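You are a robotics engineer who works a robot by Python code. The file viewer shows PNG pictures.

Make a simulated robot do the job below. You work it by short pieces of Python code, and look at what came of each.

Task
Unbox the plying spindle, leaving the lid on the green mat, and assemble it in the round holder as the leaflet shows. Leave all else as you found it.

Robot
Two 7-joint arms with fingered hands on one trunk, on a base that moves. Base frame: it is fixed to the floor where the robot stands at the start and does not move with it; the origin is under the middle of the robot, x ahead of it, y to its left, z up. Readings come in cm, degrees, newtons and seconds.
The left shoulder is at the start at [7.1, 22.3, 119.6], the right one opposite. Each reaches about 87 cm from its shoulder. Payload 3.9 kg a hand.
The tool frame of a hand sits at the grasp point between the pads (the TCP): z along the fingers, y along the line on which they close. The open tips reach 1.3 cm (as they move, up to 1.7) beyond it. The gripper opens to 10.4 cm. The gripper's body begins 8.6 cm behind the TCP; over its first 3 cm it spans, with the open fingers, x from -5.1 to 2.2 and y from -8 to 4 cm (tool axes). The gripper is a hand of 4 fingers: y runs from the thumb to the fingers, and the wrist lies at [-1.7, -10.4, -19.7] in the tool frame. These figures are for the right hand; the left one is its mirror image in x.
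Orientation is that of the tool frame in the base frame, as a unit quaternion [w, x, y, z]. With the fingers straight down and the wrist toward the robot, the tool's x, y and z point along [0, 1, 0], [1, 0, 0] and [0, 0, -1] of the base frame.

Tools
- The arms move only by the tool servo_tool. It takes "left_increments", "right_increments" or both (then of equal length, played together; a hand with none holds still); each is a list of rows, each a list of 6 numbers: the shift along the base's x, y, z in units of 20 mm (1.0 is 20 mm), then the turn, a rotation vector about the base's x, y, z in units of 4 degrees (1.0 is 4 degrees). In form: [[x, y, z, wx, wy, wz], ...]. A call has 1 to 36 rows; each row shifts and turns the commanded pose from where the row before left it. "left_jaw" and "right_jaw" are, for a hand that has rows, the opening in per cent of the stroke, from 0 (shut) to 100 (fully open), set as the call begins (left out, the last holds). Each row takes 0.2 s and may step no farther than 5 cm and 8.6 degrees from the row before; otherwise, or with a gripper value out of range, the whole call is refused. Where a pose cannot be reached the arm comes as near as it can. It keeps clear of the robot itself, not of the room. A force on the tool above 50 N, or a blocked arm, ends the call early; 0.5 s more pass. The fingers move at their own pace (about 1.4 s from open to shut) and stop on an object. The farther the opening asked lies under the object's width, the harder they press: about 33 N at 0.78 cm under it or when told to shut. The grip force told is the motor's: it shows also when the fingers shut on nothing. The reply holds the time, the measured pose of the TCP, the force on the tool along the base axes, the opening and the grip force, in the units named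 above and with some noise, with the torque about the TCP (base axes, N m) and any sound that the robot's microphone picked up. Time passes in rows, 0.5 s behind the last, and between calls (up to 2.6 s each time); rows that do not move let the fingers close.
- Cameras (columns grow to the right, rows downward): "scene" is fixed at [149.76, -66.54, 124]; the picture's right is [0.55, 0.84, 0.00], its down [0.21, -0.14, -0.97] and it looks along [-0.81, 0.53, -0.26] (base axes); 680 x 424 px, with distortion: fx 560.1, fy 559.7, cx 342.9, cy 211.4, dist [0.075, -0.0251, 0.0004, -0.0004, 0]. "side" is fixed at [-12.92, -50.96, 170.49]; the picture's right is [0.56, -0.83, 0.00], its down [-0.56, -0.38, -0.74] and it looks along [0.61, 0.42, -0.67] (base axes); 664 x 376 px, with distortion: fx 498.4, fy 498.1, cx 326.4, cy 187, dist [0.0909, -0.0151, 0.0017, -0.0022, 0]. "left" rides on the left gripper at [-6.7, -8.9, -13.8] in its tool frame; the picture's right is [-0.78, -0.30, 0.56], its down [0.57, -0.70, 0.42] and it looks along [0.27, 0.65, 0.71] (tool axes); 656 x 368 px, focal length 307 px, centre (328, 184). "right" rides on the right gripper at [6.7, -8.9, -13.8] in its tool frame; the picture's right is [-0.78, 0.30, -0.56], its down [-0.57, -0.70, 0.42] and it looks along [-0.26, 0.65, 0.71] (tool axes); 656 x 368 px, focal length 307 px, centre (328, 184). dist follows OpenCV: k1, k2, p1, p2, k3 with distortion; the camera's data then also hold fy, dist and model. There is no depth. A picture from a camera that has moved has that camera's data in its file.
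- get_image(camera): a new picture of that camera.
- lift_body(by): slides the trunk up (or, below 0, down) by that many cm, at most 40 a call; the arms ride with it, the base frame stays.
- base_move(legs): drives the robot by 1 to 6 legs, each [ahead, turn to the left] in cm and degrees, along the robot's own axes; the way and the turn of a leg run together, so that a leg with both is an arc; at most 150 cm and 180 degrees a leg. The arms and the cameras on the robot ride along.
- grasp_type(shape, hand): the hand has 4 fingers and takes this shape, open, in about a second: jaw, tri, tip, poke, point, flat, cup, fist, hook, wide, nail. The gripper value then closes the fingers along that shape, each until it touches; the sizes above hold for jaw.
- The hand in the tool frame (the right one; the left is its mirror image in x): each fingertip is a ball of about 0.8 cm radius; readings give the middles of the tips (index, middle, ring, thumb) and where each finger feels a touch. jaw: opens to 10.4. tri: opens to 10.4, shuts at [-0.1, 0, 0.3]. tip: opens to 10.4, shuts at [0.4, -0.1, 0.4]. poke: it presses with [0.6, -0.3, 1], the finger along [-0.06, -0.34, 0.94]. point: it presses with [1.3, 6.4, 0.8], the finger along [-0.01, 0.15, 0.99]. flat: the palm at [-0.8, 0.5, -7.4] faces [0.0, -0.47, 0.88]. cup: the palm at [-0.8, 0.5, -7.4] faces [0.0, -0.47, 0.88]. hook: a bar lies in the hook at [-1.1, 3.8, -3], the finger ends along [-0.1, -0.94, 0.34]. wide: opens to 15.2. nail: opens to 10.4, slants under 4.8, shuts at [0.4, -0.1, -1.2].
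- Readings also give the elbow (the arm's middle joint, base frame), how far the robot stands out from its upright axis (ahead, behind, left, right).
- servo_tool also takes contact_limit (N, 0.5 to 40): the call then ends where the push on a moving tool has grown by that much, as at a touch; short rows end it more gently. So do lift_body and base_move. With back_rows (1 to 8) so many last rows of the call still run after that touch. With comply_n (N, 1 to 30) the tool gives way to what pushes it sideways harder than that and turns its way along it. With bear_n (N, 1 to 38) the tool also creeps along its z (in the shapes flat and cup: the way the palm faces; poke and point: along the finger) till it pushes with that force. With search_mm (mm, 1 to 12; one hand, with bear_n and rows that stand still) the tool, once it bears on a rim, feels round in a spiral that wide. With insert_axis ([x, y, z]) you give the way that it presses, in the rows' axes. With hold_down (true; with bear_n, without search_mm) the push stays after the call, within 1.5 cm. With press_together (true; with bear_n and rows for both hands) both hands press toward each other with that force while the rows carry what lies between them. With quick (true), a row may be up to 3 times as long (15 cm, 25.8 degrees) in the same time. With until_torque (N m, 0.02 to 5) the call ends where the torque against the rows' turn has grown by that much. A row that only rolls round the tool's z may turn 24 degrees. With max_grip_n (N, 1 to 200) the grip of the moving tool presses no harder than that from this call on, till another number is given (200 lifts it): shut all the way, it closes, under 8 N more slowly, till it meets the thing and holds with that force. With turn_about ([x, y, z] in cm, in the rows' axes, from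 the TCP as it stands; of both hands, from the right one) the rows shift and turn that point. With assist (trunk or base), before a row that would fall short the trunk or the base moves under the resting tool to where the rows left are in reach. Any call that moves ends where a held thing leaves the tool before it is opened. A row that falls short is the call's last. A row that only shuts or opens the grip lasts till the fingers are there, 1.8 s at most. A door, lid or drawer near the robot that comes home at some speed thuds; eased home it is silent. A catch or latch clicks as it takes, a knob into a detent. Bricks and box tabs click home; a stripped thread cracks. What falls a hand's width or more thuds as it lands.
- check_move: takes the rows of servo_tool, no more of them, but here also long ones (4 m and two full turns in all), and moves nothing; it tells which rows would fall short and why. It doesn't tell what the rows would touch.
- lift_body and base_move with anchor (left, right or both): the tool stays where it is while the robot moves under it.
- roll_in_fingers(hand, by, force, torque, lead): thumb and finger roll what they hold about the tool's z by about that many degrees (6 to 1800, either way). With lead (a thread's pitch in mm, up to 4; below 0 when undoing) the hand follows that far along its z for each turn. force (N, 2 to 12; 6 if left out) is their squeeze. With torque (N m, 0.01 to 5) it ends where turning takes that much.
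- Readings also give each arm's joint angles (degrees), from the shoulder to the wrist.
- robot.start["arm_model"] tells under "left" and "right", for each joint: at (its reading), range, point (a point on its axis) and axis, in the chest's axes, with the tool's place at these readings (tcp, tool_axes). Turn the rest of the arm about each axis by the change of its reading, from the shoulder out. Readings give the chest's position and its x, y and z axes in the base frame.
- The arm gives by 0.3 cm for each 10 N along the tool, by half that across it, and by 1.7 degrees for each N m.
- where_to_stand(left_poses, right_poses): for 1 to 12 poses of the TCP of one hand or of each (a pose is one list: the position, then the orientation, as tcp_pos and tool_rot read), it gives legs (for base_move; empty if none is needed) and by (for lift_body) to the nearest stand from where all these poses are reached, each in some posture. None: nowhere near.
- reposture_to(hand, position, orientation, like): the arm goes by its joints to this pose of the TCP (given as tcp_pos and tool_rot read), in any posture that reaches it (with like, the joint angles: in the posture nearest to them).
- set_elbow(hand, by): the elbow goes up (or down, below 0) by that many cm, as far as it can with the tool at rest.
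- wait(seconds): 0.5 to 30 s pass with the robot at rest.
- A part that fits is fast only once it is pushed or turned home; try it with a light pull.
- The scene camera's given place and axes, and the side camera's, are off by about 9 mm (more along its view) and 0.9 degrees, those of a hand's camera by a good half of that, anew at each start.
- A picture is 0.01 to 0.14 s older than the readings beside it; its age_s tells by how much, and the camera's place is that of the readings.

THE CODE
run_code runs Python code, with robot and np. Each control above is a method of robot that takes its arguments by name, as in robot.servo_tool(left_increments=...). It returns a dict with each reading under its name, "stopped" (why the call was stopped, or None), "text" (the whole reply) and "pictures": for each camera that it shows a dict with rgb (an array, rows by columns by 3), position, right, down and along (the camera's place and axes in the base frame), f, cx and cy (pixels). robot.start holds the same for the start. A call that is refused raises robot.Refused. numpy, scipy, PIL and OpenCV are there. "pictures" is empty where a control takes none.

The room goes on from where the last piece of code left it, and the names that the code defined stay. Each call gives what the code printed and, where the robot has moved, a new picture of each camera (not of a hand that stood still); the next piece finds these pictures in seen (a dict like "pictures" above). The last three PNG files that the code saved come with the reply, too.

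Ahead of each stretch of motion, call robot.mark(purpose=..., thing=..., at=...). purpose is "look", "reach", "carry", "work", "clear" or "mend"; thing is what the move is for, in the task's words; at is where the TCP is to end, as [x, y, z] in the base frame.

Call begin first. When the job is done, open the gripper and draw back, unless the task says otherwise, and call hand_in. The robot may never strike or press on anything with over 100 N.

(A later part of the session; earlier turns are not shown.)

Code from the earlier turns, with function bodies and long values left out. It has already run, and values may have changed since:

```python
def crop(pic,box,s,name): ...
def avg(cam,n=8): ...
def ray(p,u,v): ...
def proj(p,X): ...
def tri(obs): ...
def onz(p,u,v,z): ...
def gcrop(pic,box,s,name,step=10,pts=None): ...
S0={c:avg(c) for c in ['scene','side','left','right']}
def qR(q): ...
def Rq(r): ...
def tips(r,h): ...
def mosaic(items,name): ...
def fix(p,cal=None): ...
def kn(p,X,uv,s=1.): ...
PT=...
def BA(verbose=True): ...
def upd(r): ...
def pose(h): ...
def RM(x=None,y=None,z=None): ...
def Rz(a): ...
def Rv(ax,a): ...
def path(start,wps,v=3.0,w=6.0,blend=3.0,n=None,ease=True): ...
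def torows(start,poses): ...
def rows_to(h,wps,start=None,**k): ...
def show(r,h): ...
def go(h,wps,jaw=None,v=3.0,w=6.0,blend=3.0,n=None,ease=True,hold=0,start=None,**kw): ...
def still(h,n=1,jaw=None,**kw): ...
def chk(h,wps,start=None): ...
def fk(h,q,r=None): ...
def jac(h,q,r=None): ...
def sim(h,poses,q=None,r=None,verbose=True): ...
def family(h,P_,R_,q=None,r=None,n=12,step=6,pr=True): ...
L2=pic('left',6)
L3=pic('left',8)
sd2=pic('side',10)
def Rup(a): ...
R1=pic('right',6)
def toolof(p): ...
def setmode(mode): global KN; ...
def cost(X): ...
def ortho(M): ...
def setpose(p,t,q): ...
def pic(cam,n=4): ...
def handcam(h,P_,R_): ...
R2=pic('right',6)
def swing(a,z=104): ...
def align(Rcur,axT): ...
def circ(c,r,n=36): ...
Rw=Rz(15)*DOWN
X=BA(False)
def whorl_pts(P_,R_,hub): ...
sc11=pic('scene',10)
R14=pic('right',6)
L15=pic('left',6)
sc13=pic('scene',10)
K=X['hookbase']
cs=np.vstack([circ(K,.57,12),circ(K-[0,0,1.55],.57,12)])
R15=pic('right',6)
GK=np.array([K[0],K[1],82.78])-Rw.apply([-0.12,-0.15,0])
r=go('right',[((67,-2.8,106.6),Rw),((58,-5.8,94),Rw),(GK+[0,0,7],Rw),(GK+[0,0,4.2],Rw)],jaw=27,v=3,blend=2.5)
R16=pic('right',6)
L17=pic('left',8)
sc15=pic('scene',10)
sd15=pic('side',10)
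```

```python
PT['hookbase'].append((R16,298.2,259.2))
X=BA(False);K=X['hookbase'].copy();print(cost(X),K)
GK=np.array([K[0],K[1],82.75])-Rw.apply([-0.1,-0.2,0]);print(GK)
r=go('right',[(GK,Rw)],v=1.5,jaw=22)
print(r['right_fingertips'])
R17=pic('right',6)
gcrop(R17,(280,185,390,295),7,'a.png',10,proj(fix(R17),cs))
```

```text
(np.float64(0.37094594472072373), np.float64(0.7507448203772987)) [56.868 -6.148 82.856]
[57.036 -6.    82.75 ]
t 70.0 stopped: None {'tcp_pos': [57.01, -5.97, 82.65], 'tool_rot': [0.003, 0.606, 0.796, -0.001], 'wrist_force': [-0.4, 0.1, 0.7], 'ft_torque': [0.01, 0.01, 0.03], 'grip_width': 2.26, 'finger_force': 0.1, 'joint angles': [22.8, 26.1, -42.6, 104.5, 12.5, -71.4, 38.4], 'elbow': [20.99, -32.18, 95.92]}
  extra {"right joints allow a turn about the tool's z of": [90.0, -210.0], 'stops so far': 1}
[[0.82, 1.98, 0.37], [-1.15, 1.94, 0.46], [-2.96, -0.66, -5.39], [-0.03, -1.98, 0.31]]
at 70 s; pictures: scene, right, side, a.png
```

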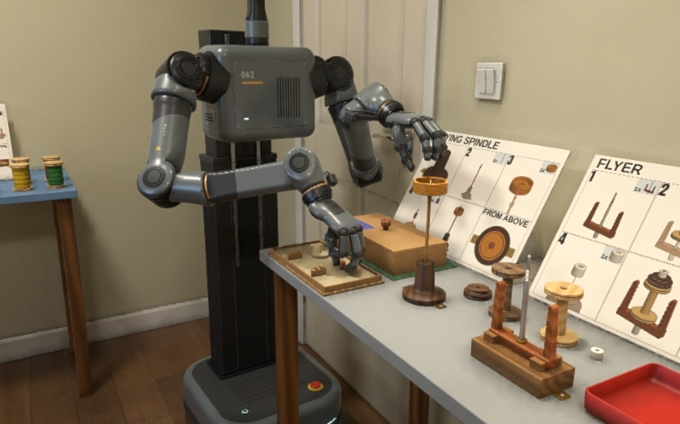

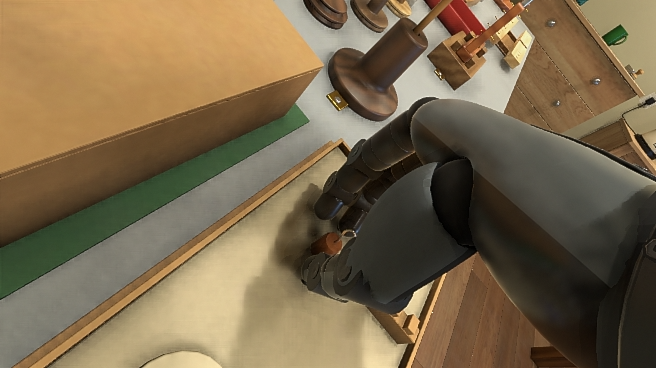

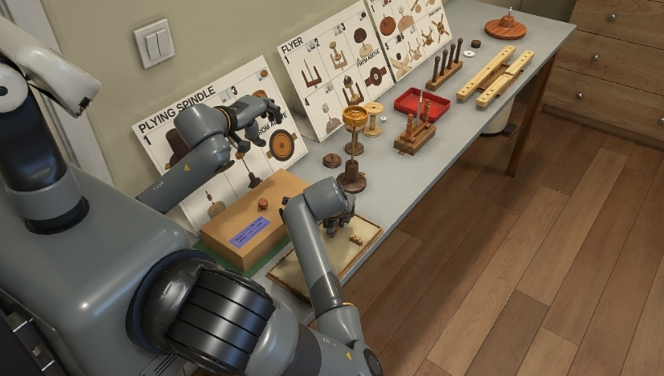

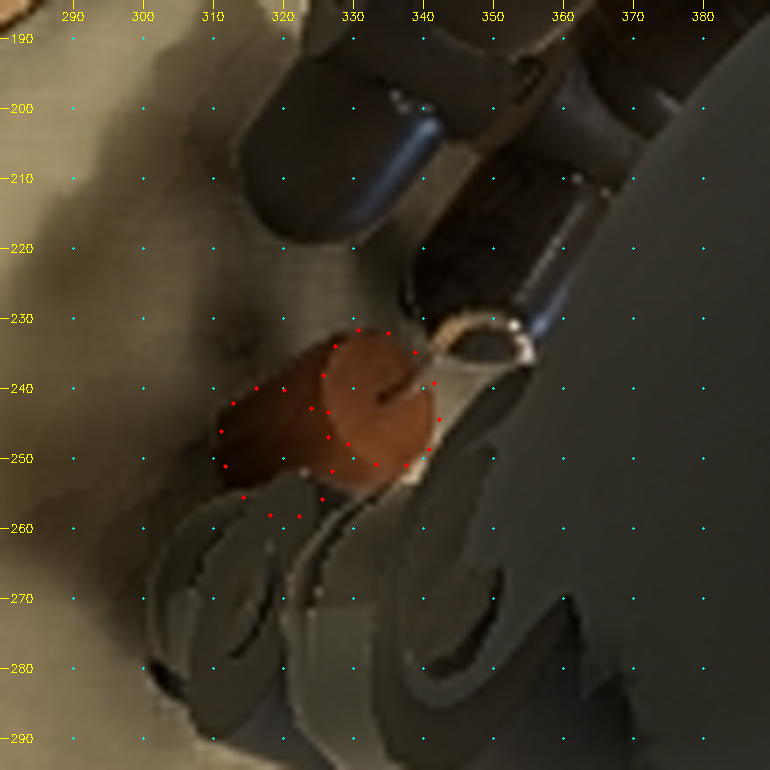

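```python
dv=Rw.apply([0,-0.28,0])+[0,0,0.06]
r=upd(robot.servo_tool(right_increments=[list(dv/2)+[0,0,0]]+[[0]*6]*4,right_jaw=0,max_grip_n=6));show(r,'right');print(r['right_fingertips'])
R18=pic('right',6)
gcrop(R18,(280,185,390,295),7,'a.png',10,proj(fix(R18),cs))
```

```text
t 71.5 stopped: None {'tcp_pos': [56.88, -6.12, 82.75], 'tool_rot': [0.003, 0.606, 0.796, -0.001], 'wrist_force': [-0.2, 0.4, -0.1], 'ft_torque': [-0.02, -0.01, 0.04], 'grip_width': 0.41, 'finger_force': 6.1, 'joint angles': [22.5, 26.3, -42.5, 105.1, 12.5, -71.6, 38.4], 'elbow': [20.8, -32.52, 95.8]}
  extra {'left_mean force': [-0.04, -0.05, 0.06], 'right_mean force': [-0.2, -0.24, -0.06], 'right_touch': [[0.36, 0.38, 0.42], [-0.69, 0.34, 0.41], None, [-0.11, -0.57, 0.3]], "right joints allow a turn about the tool's z of": [90.0, -210.0], 'stops so far': 1}
[[0.69, 0.8, 0.37], [-1.06, 0.83, 0.37], [-3.09, -0.69, -5.77], [0.06, -1.34, 0.28]]
at 71 s; pictures: scene, right, side, a.png
```

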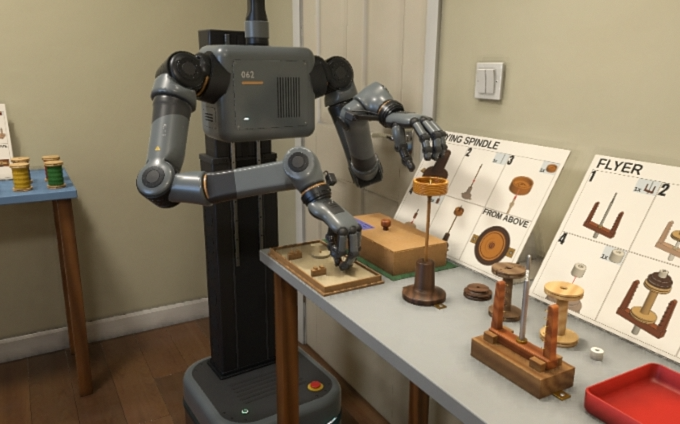

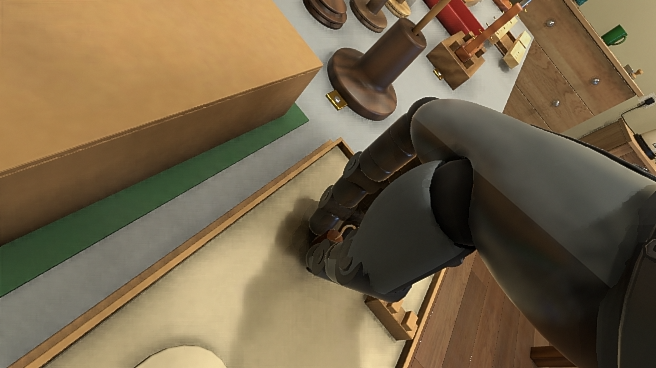

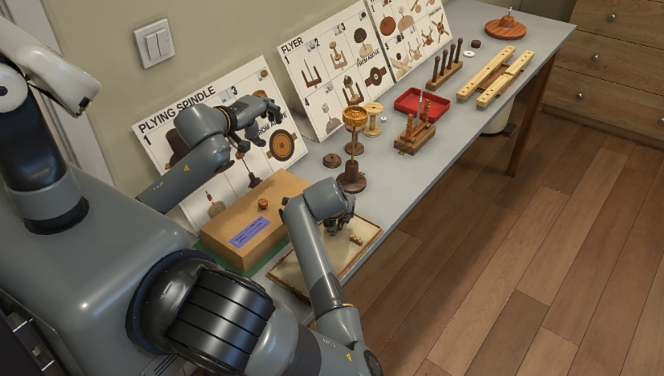

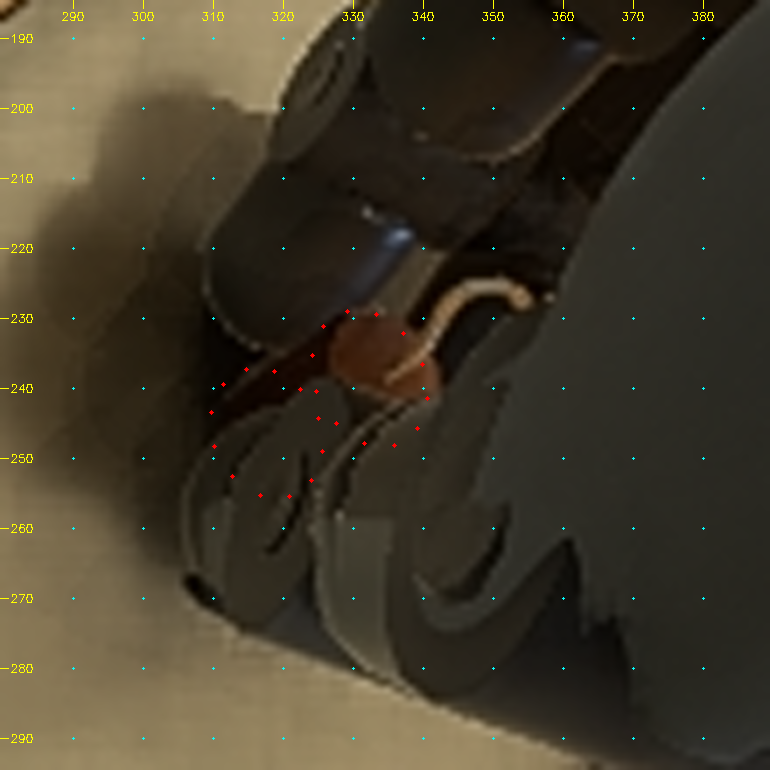

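```python
PT['pin']=[(R15,305.3,254.0),(L17,449.7,64.3),(sc15,430,178.6)]
PT['hub2']=[(R15,299.6,254.9),(sd15,355,114)]
X=BA(False);print(cost(X))
for n in('pin','hub2','hold','top7'):print(n,X[n],[(proj(fix(p),X[n])-(u,v)).round(1).tolist() for p,u,v in PT[n]])
Pn=X['pin'];hb=onz(fix(R15),299.6,254.9,Pn[2]-0.92);print(hb)
pts=np.vstack([circ(hb,.76,16),circ(hb+[0,0,.63],3.05,32),circ(Pn-[0,0,.1],.2,8)])
mosaic([(R15,(255,205,345,305),7,10,proj(fix(R15),pts)),(L17,(415,45,495,110),7,10,proj(fix(L17),pts))],'a.png')
mosaic([(sc15,(408,170,452,200),14,10,proj(fix(sc15),pts)),(sd15,(338,100,372,130),14,10,proj(fix(sd15),pts))],'b.png')
```

```text
(np.float64(0.3771382597614968), np.float64(0.7073001184562395))
pin [ 75.414   0.397 103.293] [[0.3, -0.0], [-0.1, 0.7], [-0.7, -0.5]]
hub2 [ 75.672   0.443 102.287] [[0.1, -0.0], [-0.4, 0.3]]
hold [75.248  0.411 87.459] [[0.4, 0.3], [-0.0, -0.0], [-0.1, 0.5], [-0.0, -0.4], [0.1, -0.4], [-0.2, -0.6], [0.3, 0.6]]
top7 [ 75.727   0.278 103.249] [[0.3, 0.2], [0.6, 0.0], [0.3, 0.7], [0.6, -0.5]]
[ 75.61   0.47 102.37]
at 71 s; pictures: a.png, b.png
```

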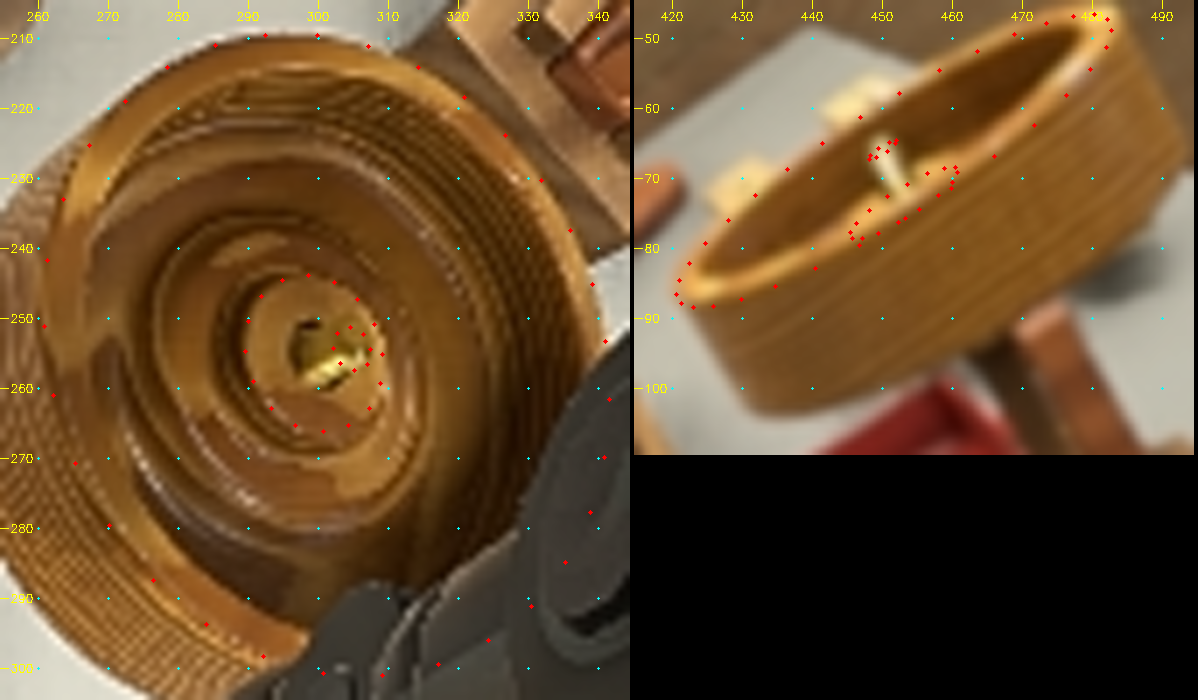

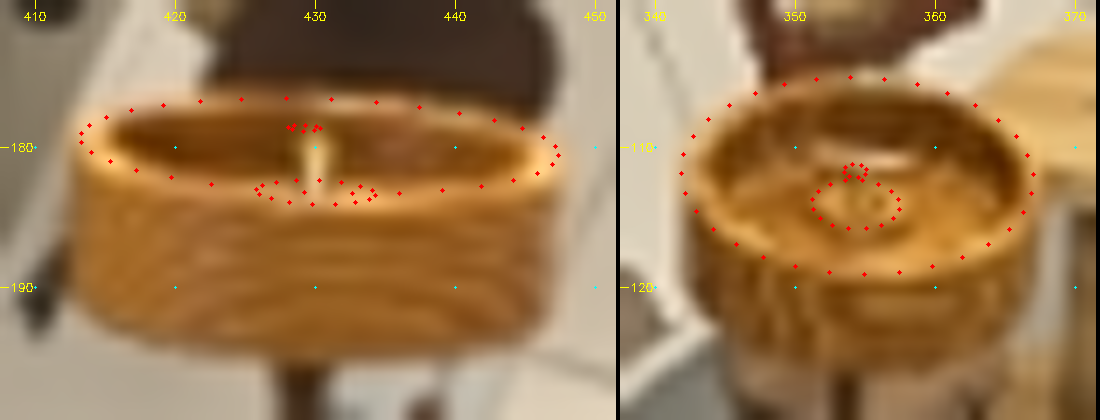

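```python
PIN=np.array([75.62,0.46,103.25]);HUB=np.array([75.61,0.47,102.37])
P18,Rr18=pose('right');capT=Rr18.inv().apply(onz(fix(R18),334.7,239,K[2])-P18);print(capT)
capB=capT+[0,0,1.55]
Ph=PIN+[0,0,1.0]-Rw.apply(capB)
robot.mark(purpose='carry',thing='hook',at=(Ph-[0,0,1.9]).round(2).tolist())
wp=[(P18+[0,0,5],Rw),((62,-4.8,98),Rw),((69,-2,107.3),Rw),((74,-0.1,107),Rw),(Ph,Rw)]
rows=[[0]*6]+rows_to('right',wp,v=2.6,blend=2.5)+[[0]*6]
r=upd(robot.servo_tool(right_increments=rows,right_jaw=0,max_grip_n=14));show(r,'right');print(r['right_fingertips'])
R19=pic('right',8);L18=pic('left',8);sc16=pic('scene',12)
def cap_pts(P_,R_):
    e1=R_.apply([1,0,0]);e2=R_.apply([0,1,0])
    ring=lambda c,r,n:[c+r*(np.cos(a)*e1+np.sin(a)*e2) for a in np.linspace(0,2*np.pi,n,endpoint=False)]
    a=P_+R_.apply(capT);b=P_+R_.apply(capB)
    return b,np.array(ring(a,.56,10)+ring(b,.56,10)+[a])
b,cp=cap_pts(*pose('right'));print(b)
pts=np.vstack([cp,circ(HUB,.76,12),PIN])
mosaic([(R19,(285,205,370,275),8,10,proj(fix(R19),pts)),(R18,(305,215,365,265),8,10)],'a.png')
mosaic([(sc16,(412,150,448,190),16,10,proj(fix(sc16),pts)),(L18,(420,25,475,85),11,10,proj(fix(L18),pts))],'b.png')
```

```text
[-0.145  0.033 -0.109]
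t 75.6 stopped: None {'tcp_pos': [75.46, 0.55, 105.61], 'tool_rot': [0.0, 0.61, 0.792, 0.001], 'wrist_force': [-0.8, 0.3, 0.0], 'ft_torque': [0.01, 0.03, 0.01], 'grip_width': 0.23, 'finger_force': 9.7, 'joint angles': [71.9, 12.2, -33.6, 58.4, 33.7, -77.5, 27.6], 'elbow': [36.9, -19.72, 113.53]}
  extra {'right_touch': [[0.35, 0.38, 0.4], [-0.66, 0.51, 0.43], None, [-0.04, -0.43, 0.31]], "right joints allow a turn about the tool's z of": [50.0, -40.0], 'stops so far': 1}
[[0.66, 0.59, 0.42], [-1.06, 0.83, 0.37], [-3.0, -0.49, -6.35], [-0.04, -1.1, 0.21]]
[ 75.531   0.421 104.169]
at 76 s; pictures: scene, right, side, a.png, b.png
```

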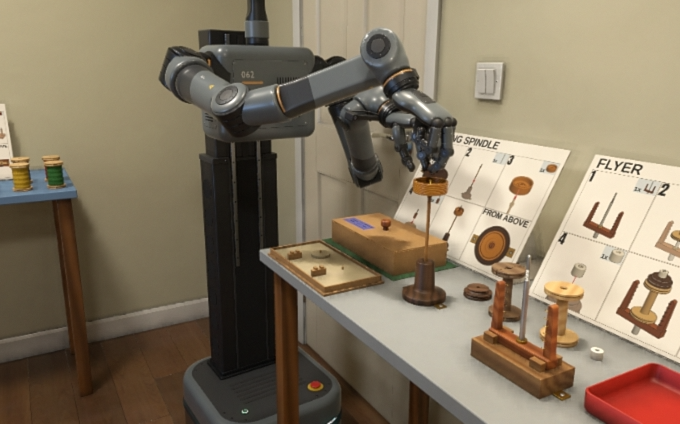

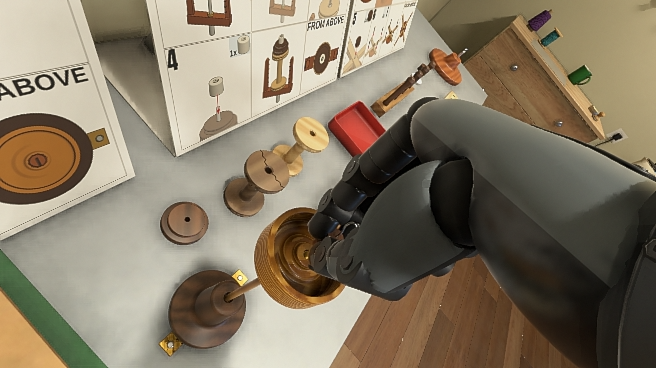

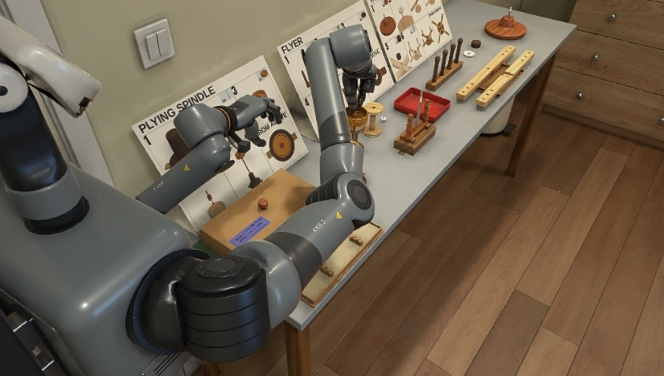

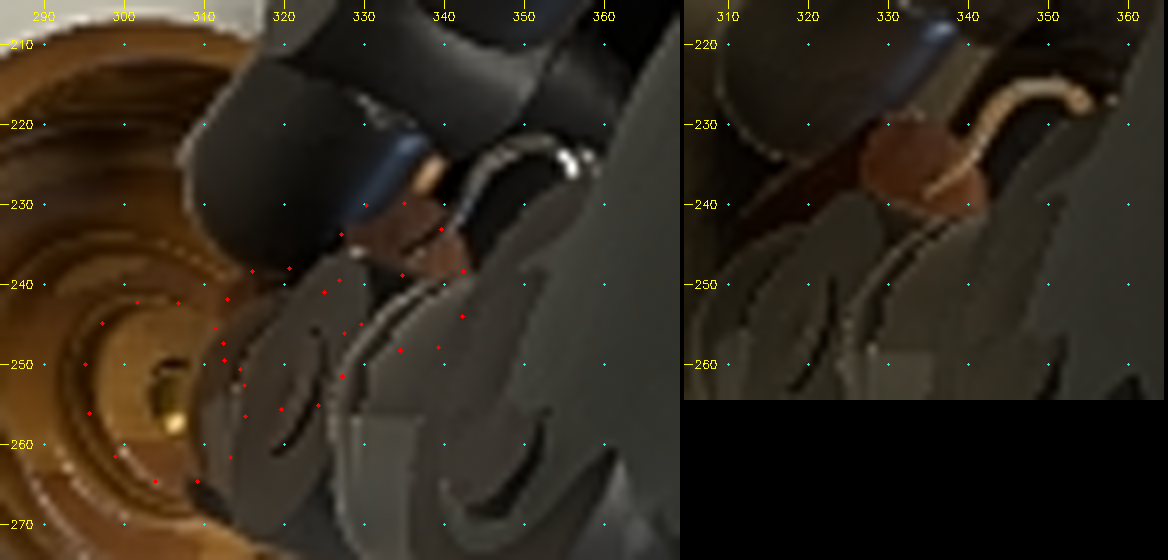

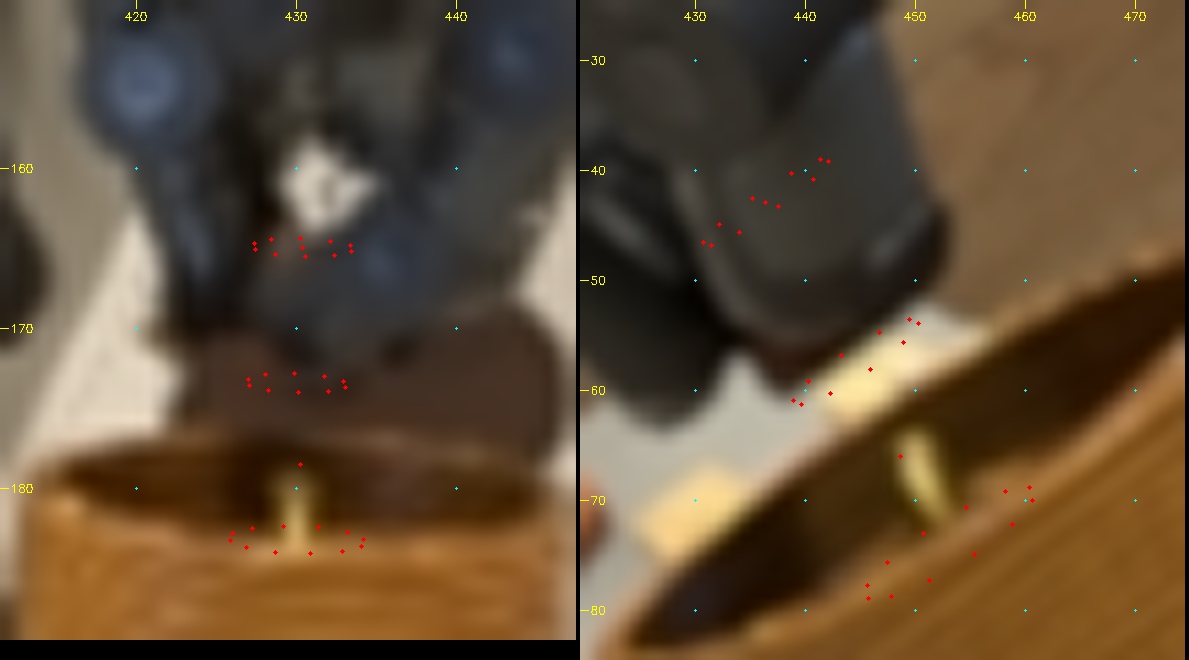

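```python
sc16=pic('scene',30);L18=pic('left',24);R19=pic('right',20)
def gam(p,g=.5,mx=160):
    o=dict(p);o['rgb']=(np.clip(p['rgb']/mx,0,1)**g*255).astype(np.uint8);return o
def sat(p,lo=15,hi=90):
    o=dict(p);o['rgb']=(np.clip((p['rgb'].astype(float)-lo)/(hi-lo),0,1)*255).astype(np.uint8);return o
mosaic([(sat(sc16),(418,152,444,188),20,10,proj(fix(sc16),pts)),(sat(L18,10,80),(425,45,460,78),18,10,proj(fix(L18),pts))],'a.png')
mosaic([(gam(R17,.7,140),(305,215,365,265),6.5,10),(gam(R18,.7,140),(305,215,365,265),6.5,10),(gam(R19,.7,140),(305,215,365,265),6.5,10)],'b.png')
```

```text
at 76 s; pictures: a.png, b.png
```

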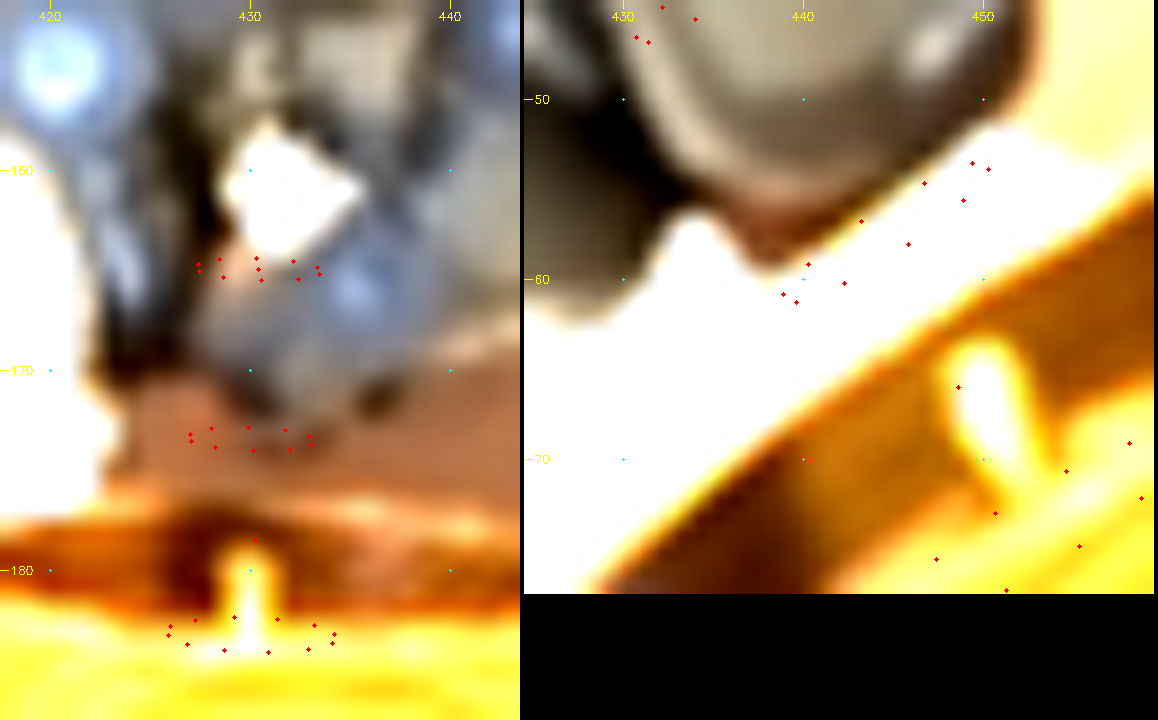

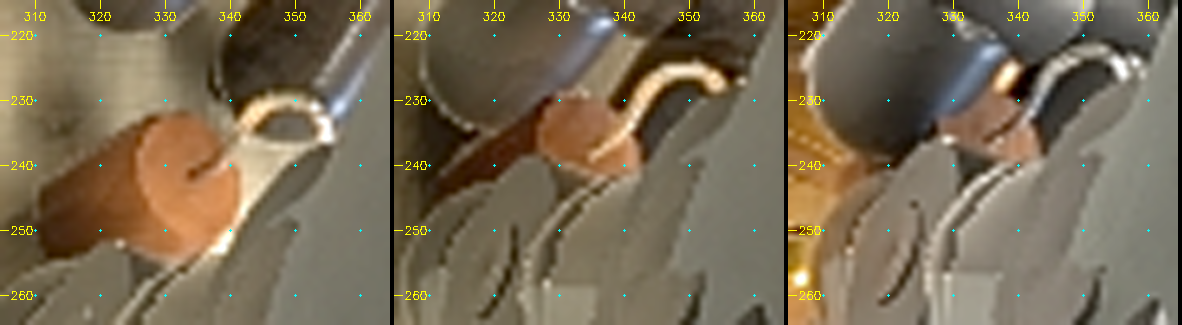

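```python
robot.mark(purpose='work',thing='hook',at=[75.4,0.5,103.8])
P19,Rr19=pose('right');capB=np.array([-0.16,0.0,1.44])
b0=P19+Rr19.apply(capB);print(b0)
ydir=Rr19.apply([0,1,0]);axis=np.cross(ydir,[0,0,1.])   # turns +z toward -y_tool
Rk=Rv(axis,4.5)*Rr19;print('cap axis',Rk.apply([0,np.sin(np.radians(6)),-np.cos(np.radians(6))]))
b1=np.array([b0[0]+0.06,b0[1]-0.02,103.6])
P1=b1-Rk.apply(capB)
r=go('right',[(P1,Rk)],n=3,hold=1)
Pq,Rq_=pose('right');print(Pq+Rq_.apply(capB))
R20=pic('right',10);L19=pic('left',16);sc17=pic('scene',16)
b,cp=cap_pts(*pose('right'));pts=np.vstack([cp,circ(HUB,.76,12),PIN])
mosaic([(gam(sc17,.7,200),(415,155,447,190),18,10,proj(fix(sc17),pts)),(gam(L19,.7,200),(428,45,465,80),17,10,proj(fix(L19),pts))],'a.png')
mosaic([(gam(R20,.7,160),(285,205,370,275),8,10,proj(fix(R20),pts))],'b.png')
```

```text
[ 75.503   0.398 104.17 ]
cap axis [0.024 0.005 1.   ]
t 76.6 stopped: None {'tcp_pos': [75.3, 0.52, 105.14], 'tool_rot': [0.023, 0.609, 0.792, 0.032], 'wrist_force': [-0.2, 0.0, 0.4], 'ft_torque': [-0.02, 0.02, -0.01], 'grip_width': 0.3, 'finger_force': 10.3, 'joint angles': [67.3, 13.7, -34.0, 64.9, 29.9, -74.8, 29.7], 'elbow': [36.45, -21.16, 111.51]}
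  extra {'right_touch': [[0.41, 0.43, 0.23], [-0.75, 0.51, 0.37], None, [-0.17, -0.49, 0.28]], "right joints allow a turn about the tool's z of": [60.0, -50.0], 'stops so far': 1}
[ 75.45    0.398 103.704]
at 77 s; pictures: scene, right, side, a.png, b.png
```

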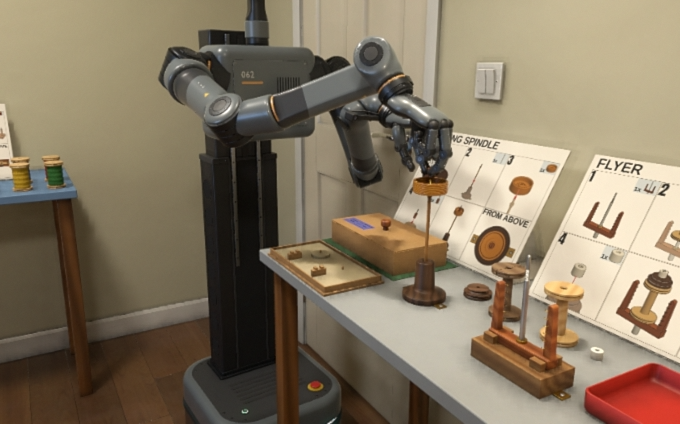

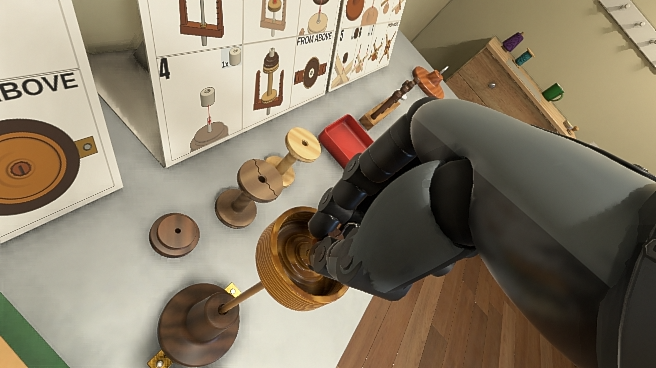

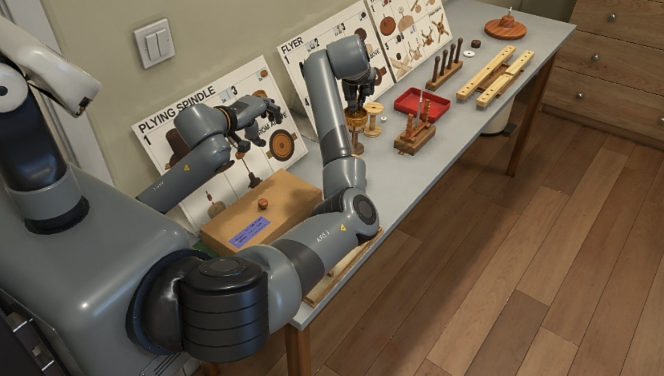

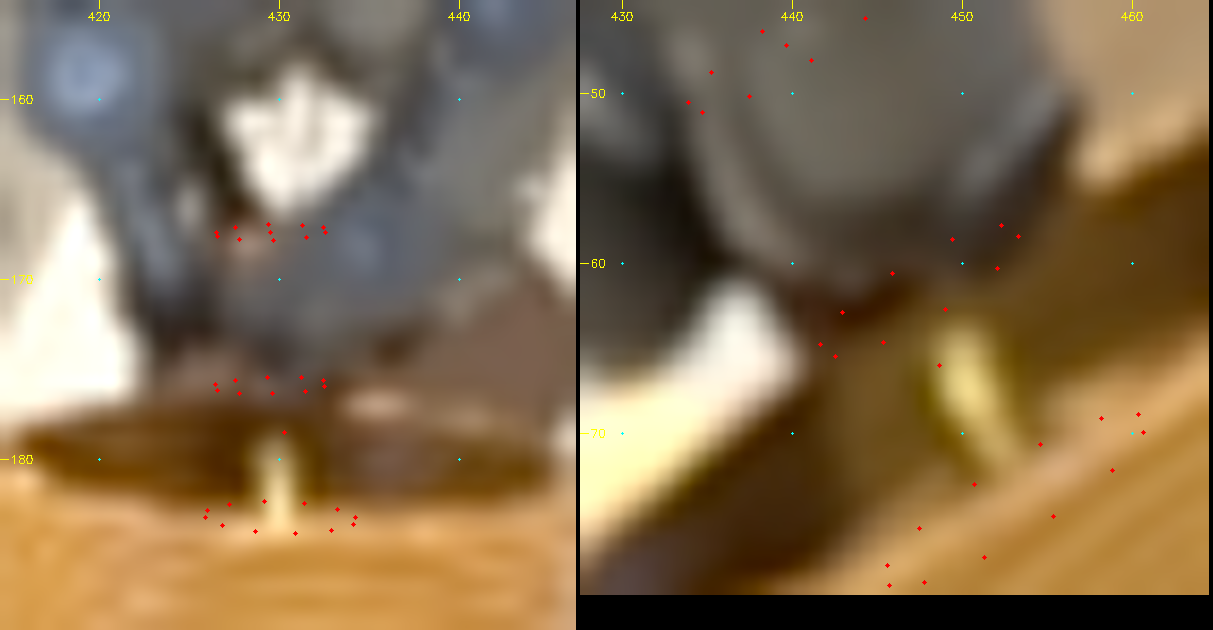

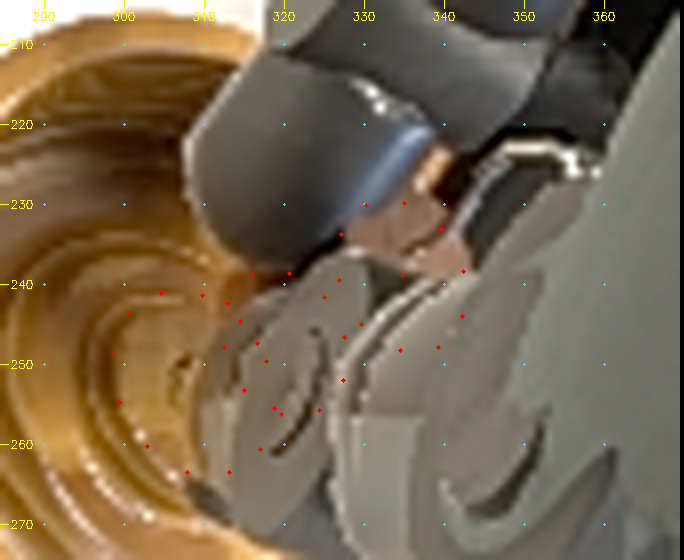

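```python
rows=[[0.06,-0.08,-0.05,0,0,0]]+[[0,0,-0.07,0,0,0]]*11
r=upd(robot.servo_tool(right_increments=rows,contact_limit=2.5));show(r,'right');print(r['right_fingertips'])
Pq,Rq_=pose('right');print(Pq+Rq_.apply(capB))
R21=pic('right',10);L20=pic('left',16);sc18=pic('scene',16)
b,cp=cap_pts(*pose('right'));pts=np.vstack([cp,circ(HUB,.76,12),PIN])
mosaic([(gam(sc18,.7,200),(408,155,452,200),14,10,proj(fix(sc18),pts)),(gam(L20,.7,200),(415,35,495,110),8,10,proj(fix(L20),pts))],'a.png')
mosaic([(gam(R21,.7,160),(285,205,370,275),8,10,proj(fix(R21),pts))],'b.png')
```

```text
t 79.1 stopped: stopped in row 10 (right hand): the force on the tool changed by as much as was asked; the commanded pose now lies on the row's line, as far along as the tool got {'tcp_pos': [75.52, 0.44, 104.21], 'tool_rot': [0.023, 0.609, 0.792, 0.032], 'wrist_force': [-0.5, -0.9, 0.7], 'ft_torque': [0.02, 0.01, -0.02], 'grip_width': 0.2, 'finger_force': 10.9, 'joint angles': [66.5, 13.5, -34.2, 64.7, 29.5, -74.0, 29.7], 'elbow': [36.38, -21.04, 111.0]}
  extra {'right_touch': [[0.42, 0.51, 0.38], [-0.68, 0.5, 0.37], None, [-0.06, -0.35, 0.25]], "right joints allow a turn about the tool's z of": [60.0, -50.0], 'stops so far': 1, 'stopped in row 10 (right hand)': "the force on the tool changed by as much as was asked; the commanded pose now lies on the row's line, as far along as the tool got"}
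[[0.74, 0.62, 0.37], [-1.06, 0.83, 0.37], [-3.0, -0.49, -6.35], [0.02, -0.96, 0.22]]
[ 75.67    0.318 102.774]
at 79 s; pictures: scene, right, side, a.png, b.png
```

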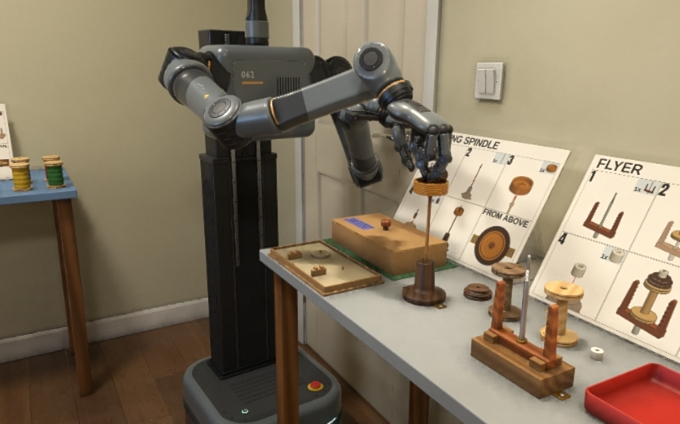

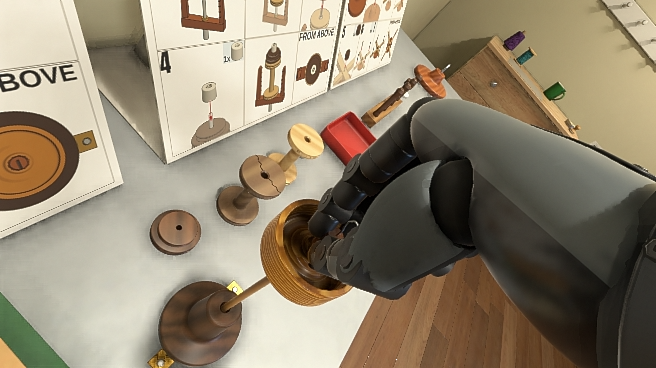

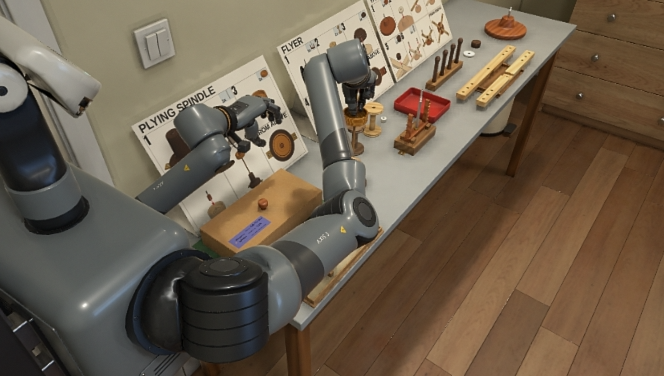

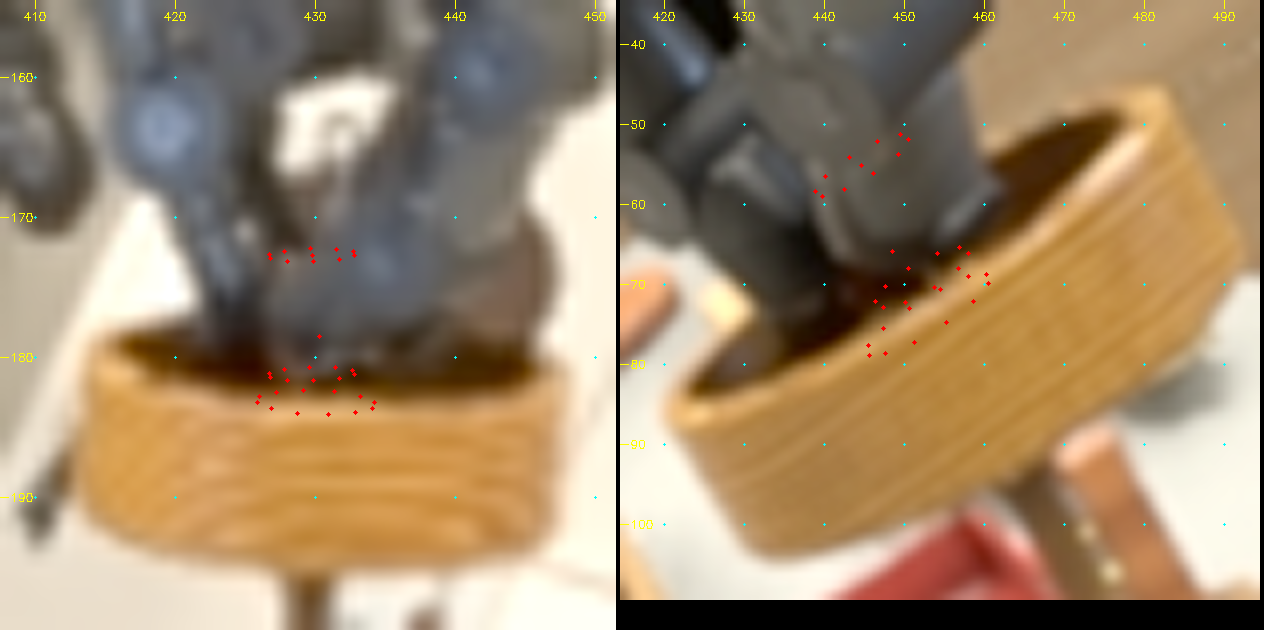

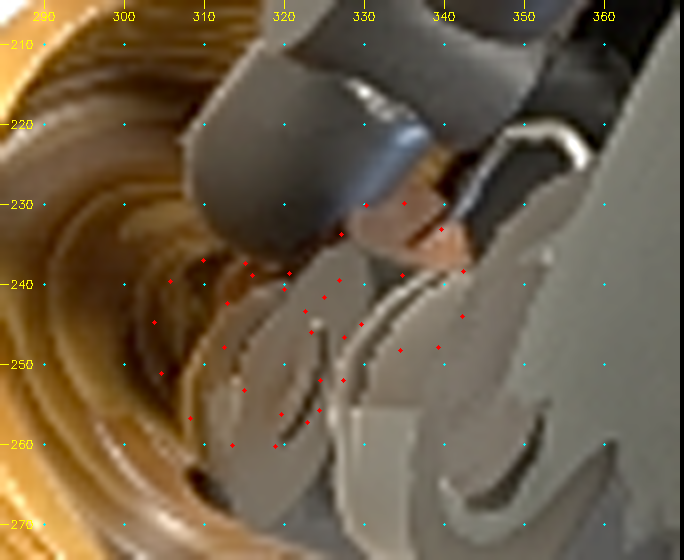

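```python
rows=[[0,0,-0.05,0,0,0]]*9+[[0]*6]*2
r=upd(robot.servo_tool(right_increments=rows,contact_limit=9));show(r,'right');print(r['right_fingertips'])
Pq,Rq_=pose('right');print(Pq+Rq_.apply(capB))
R22=pic('right',10);L21=pic('left',16);sc19=pic('scene',16)
b,cp=cap_pts(*pose('right'));pts=np.vstack([cp,circ(HUB,.76,12),PIN])
mosaic([(gam(sc18,.7,200),(408,155,452,200),14,10),(gam(sc19,.7,200),(408,155,452,200),14,10)],'a.png')
mosaic([(gam(R21,.7,160),(290,205,370,275),7.5,10),(gam(R22,.7,160),(290,205,370,275),7.5,10)],'b.png')
```

```text
t 81.8 stopped: stopped in row 11 (right hand): the force on the tool changed by as much as was asked; the commanded pose now lies on the row's line, as far along as the tool got {'tcp_pos': [75.58, 0.38, 104.02], 'tool_rot': [0.026, 0.608, 0.792, 0.037], 'wrist_force': [-0.7, -0.3, 2.9], 'ft_torque': [0.03, -0.01, -0.03], 'grip_width': 0.31, 'finger_force': 14.0, 'joint angles': [66.0, 13.6, -34.3, 65.0, 28.9, -73.2, 29.7], 'elbow': [36.21, -21.35, 110.69]}
  extra {'left_mean force': [0.05, -0.43, 0.27], 'right_mean force': [0.36, 0.22, 10.14], 'right_touch': [[0.49, 0.48, 0.37], [-0.71, 0.5, 0.44], None, [-0.04, -0.44, 0.3]], "right joints allow a turn about the tool's z of": [60.0, -50.0], 'stops so far': 1, 'stopped in row 11 (right hand)': "the force on the tool changed by as much as was asked; the commanded pose now lies on the row's line, as far along as the tool got"}
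[[0.74, 0.62, 0.37], [-1.06, 0.83, 0.37], [-3.0, -0.49, -6.35], [-0.12, -1.0, 0.17]]
[ 75.746   0.264 102.585]
at 82 s; pictures: scene, side, a.png, b.png
```

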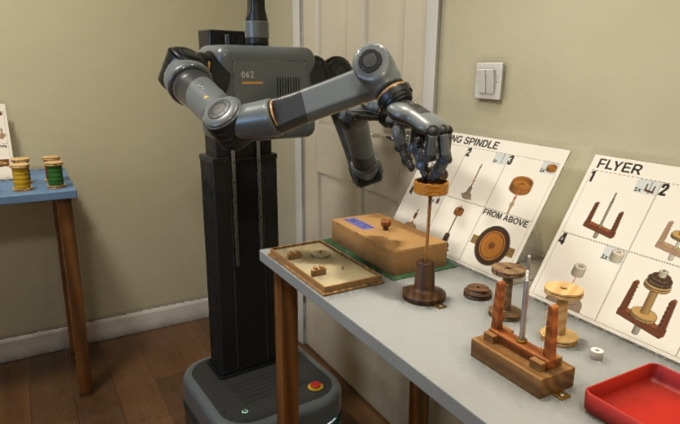

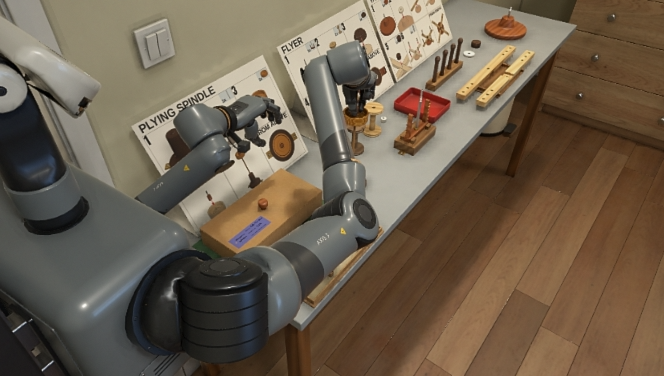

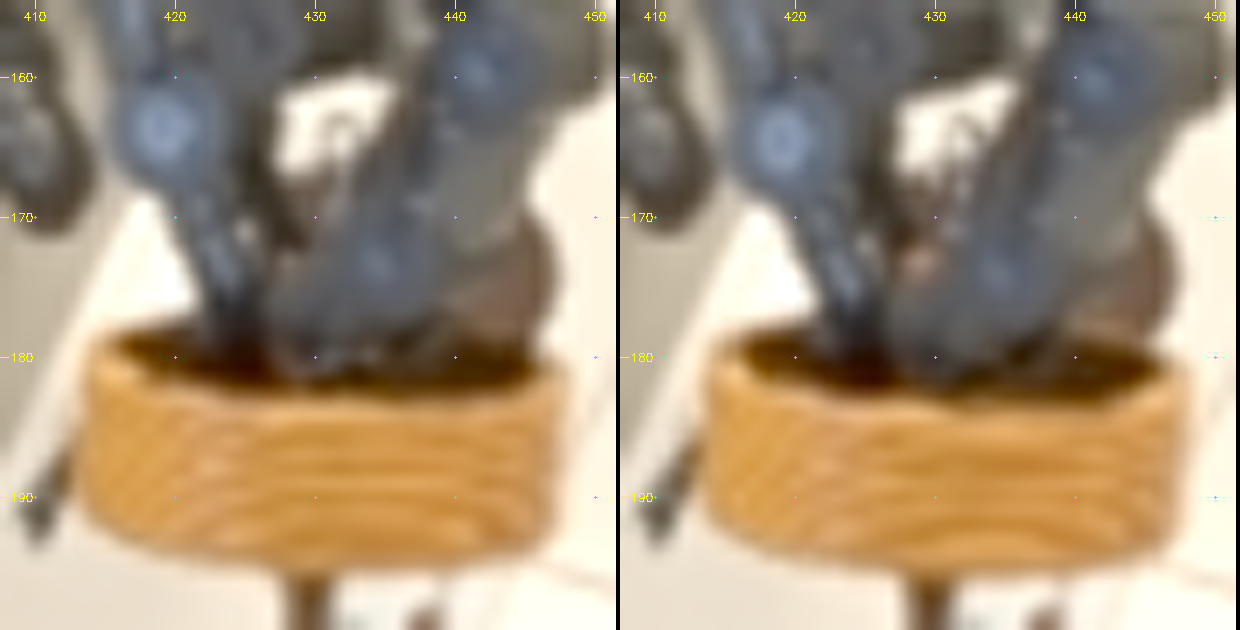

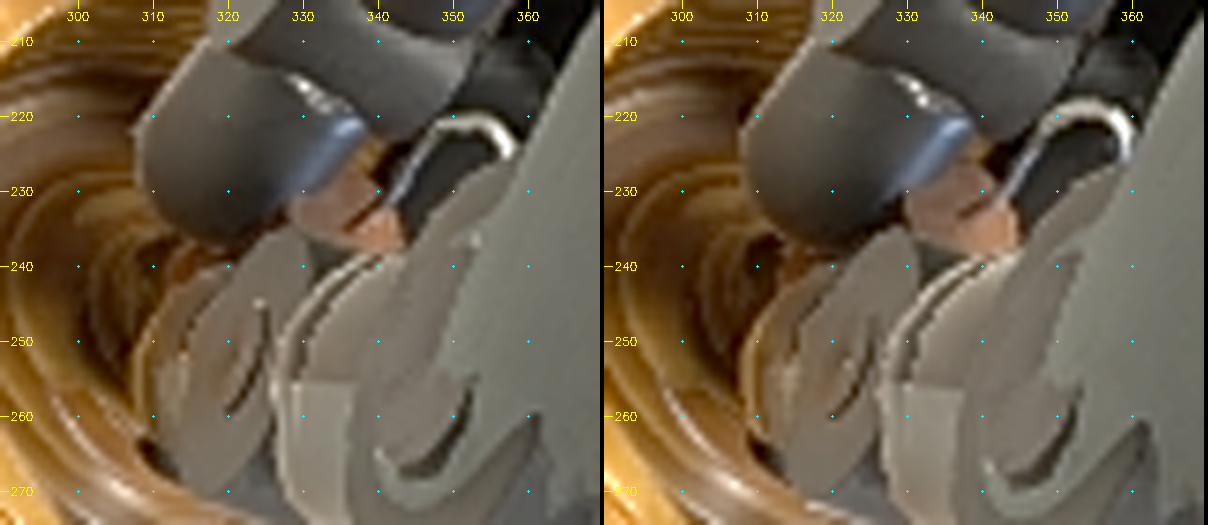

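```python
sc19=pic('scene',30);sd19=pic('side',20);L21=pic('left',20)
def onvert(p,u,v,xy):
    o,d=ray(fix(p),u,v);t=((np.array(xy)-o[:2])@d[:2])/(d[:2]@d[:2]);return (o+t*d).round(2)
print('tray apex',onvert(sc13,342,252.6,K[:2]),onvert(L3,526.5,34,K[:2]),onvert(R17,354,231.5,K[:2]),'cap top',K)
print('now apex',onvert(sc19,432.2,163.2,[75.75,.4]),tri([(fix(sc19),432.2,163.2),(fix(R22),358.5,220.5)]))
for z in(104.0,104.2,104.4):print(onz(fix(R22),337.2,233.3,z),proj(fix(sc19),onz(fix(R22),337.2,233.3,z)))
mosaic([(sc19,(334,255,352,275),20,10),(sd19,(325,222,345,240),20,10),(sc19,(420,156,442,184),18,5)],'a.png')
mosaic([(R2,(535,-0+0,620,70),5,10),(R1,(425,5,465,45),12,10)],'b.png')
mosaic([(gam(L21,.6,200),(425,35,480,85),14,10)],'c.png')
```

```text
tray apex [56.81 -6.23 84.79] [56.85 -6.18 84.7 ] [56.87 -6.15 84.62] cap top [56.868 -6.148 82.856]
now apex [ 75.86   0.52 106.08] (array([ 76.02,   0.32, 106.11]), [0.04, 0.04])
[ 76.22   0.28 104.  ] [431.988 175.078]
[ 76.02   0.34 104.2 ] [431.542 173.767]
[ 75.83   0.39 104.4 ] [431.092 172.475]
at 82 s; pictures: a.png, b.png, c.png
```

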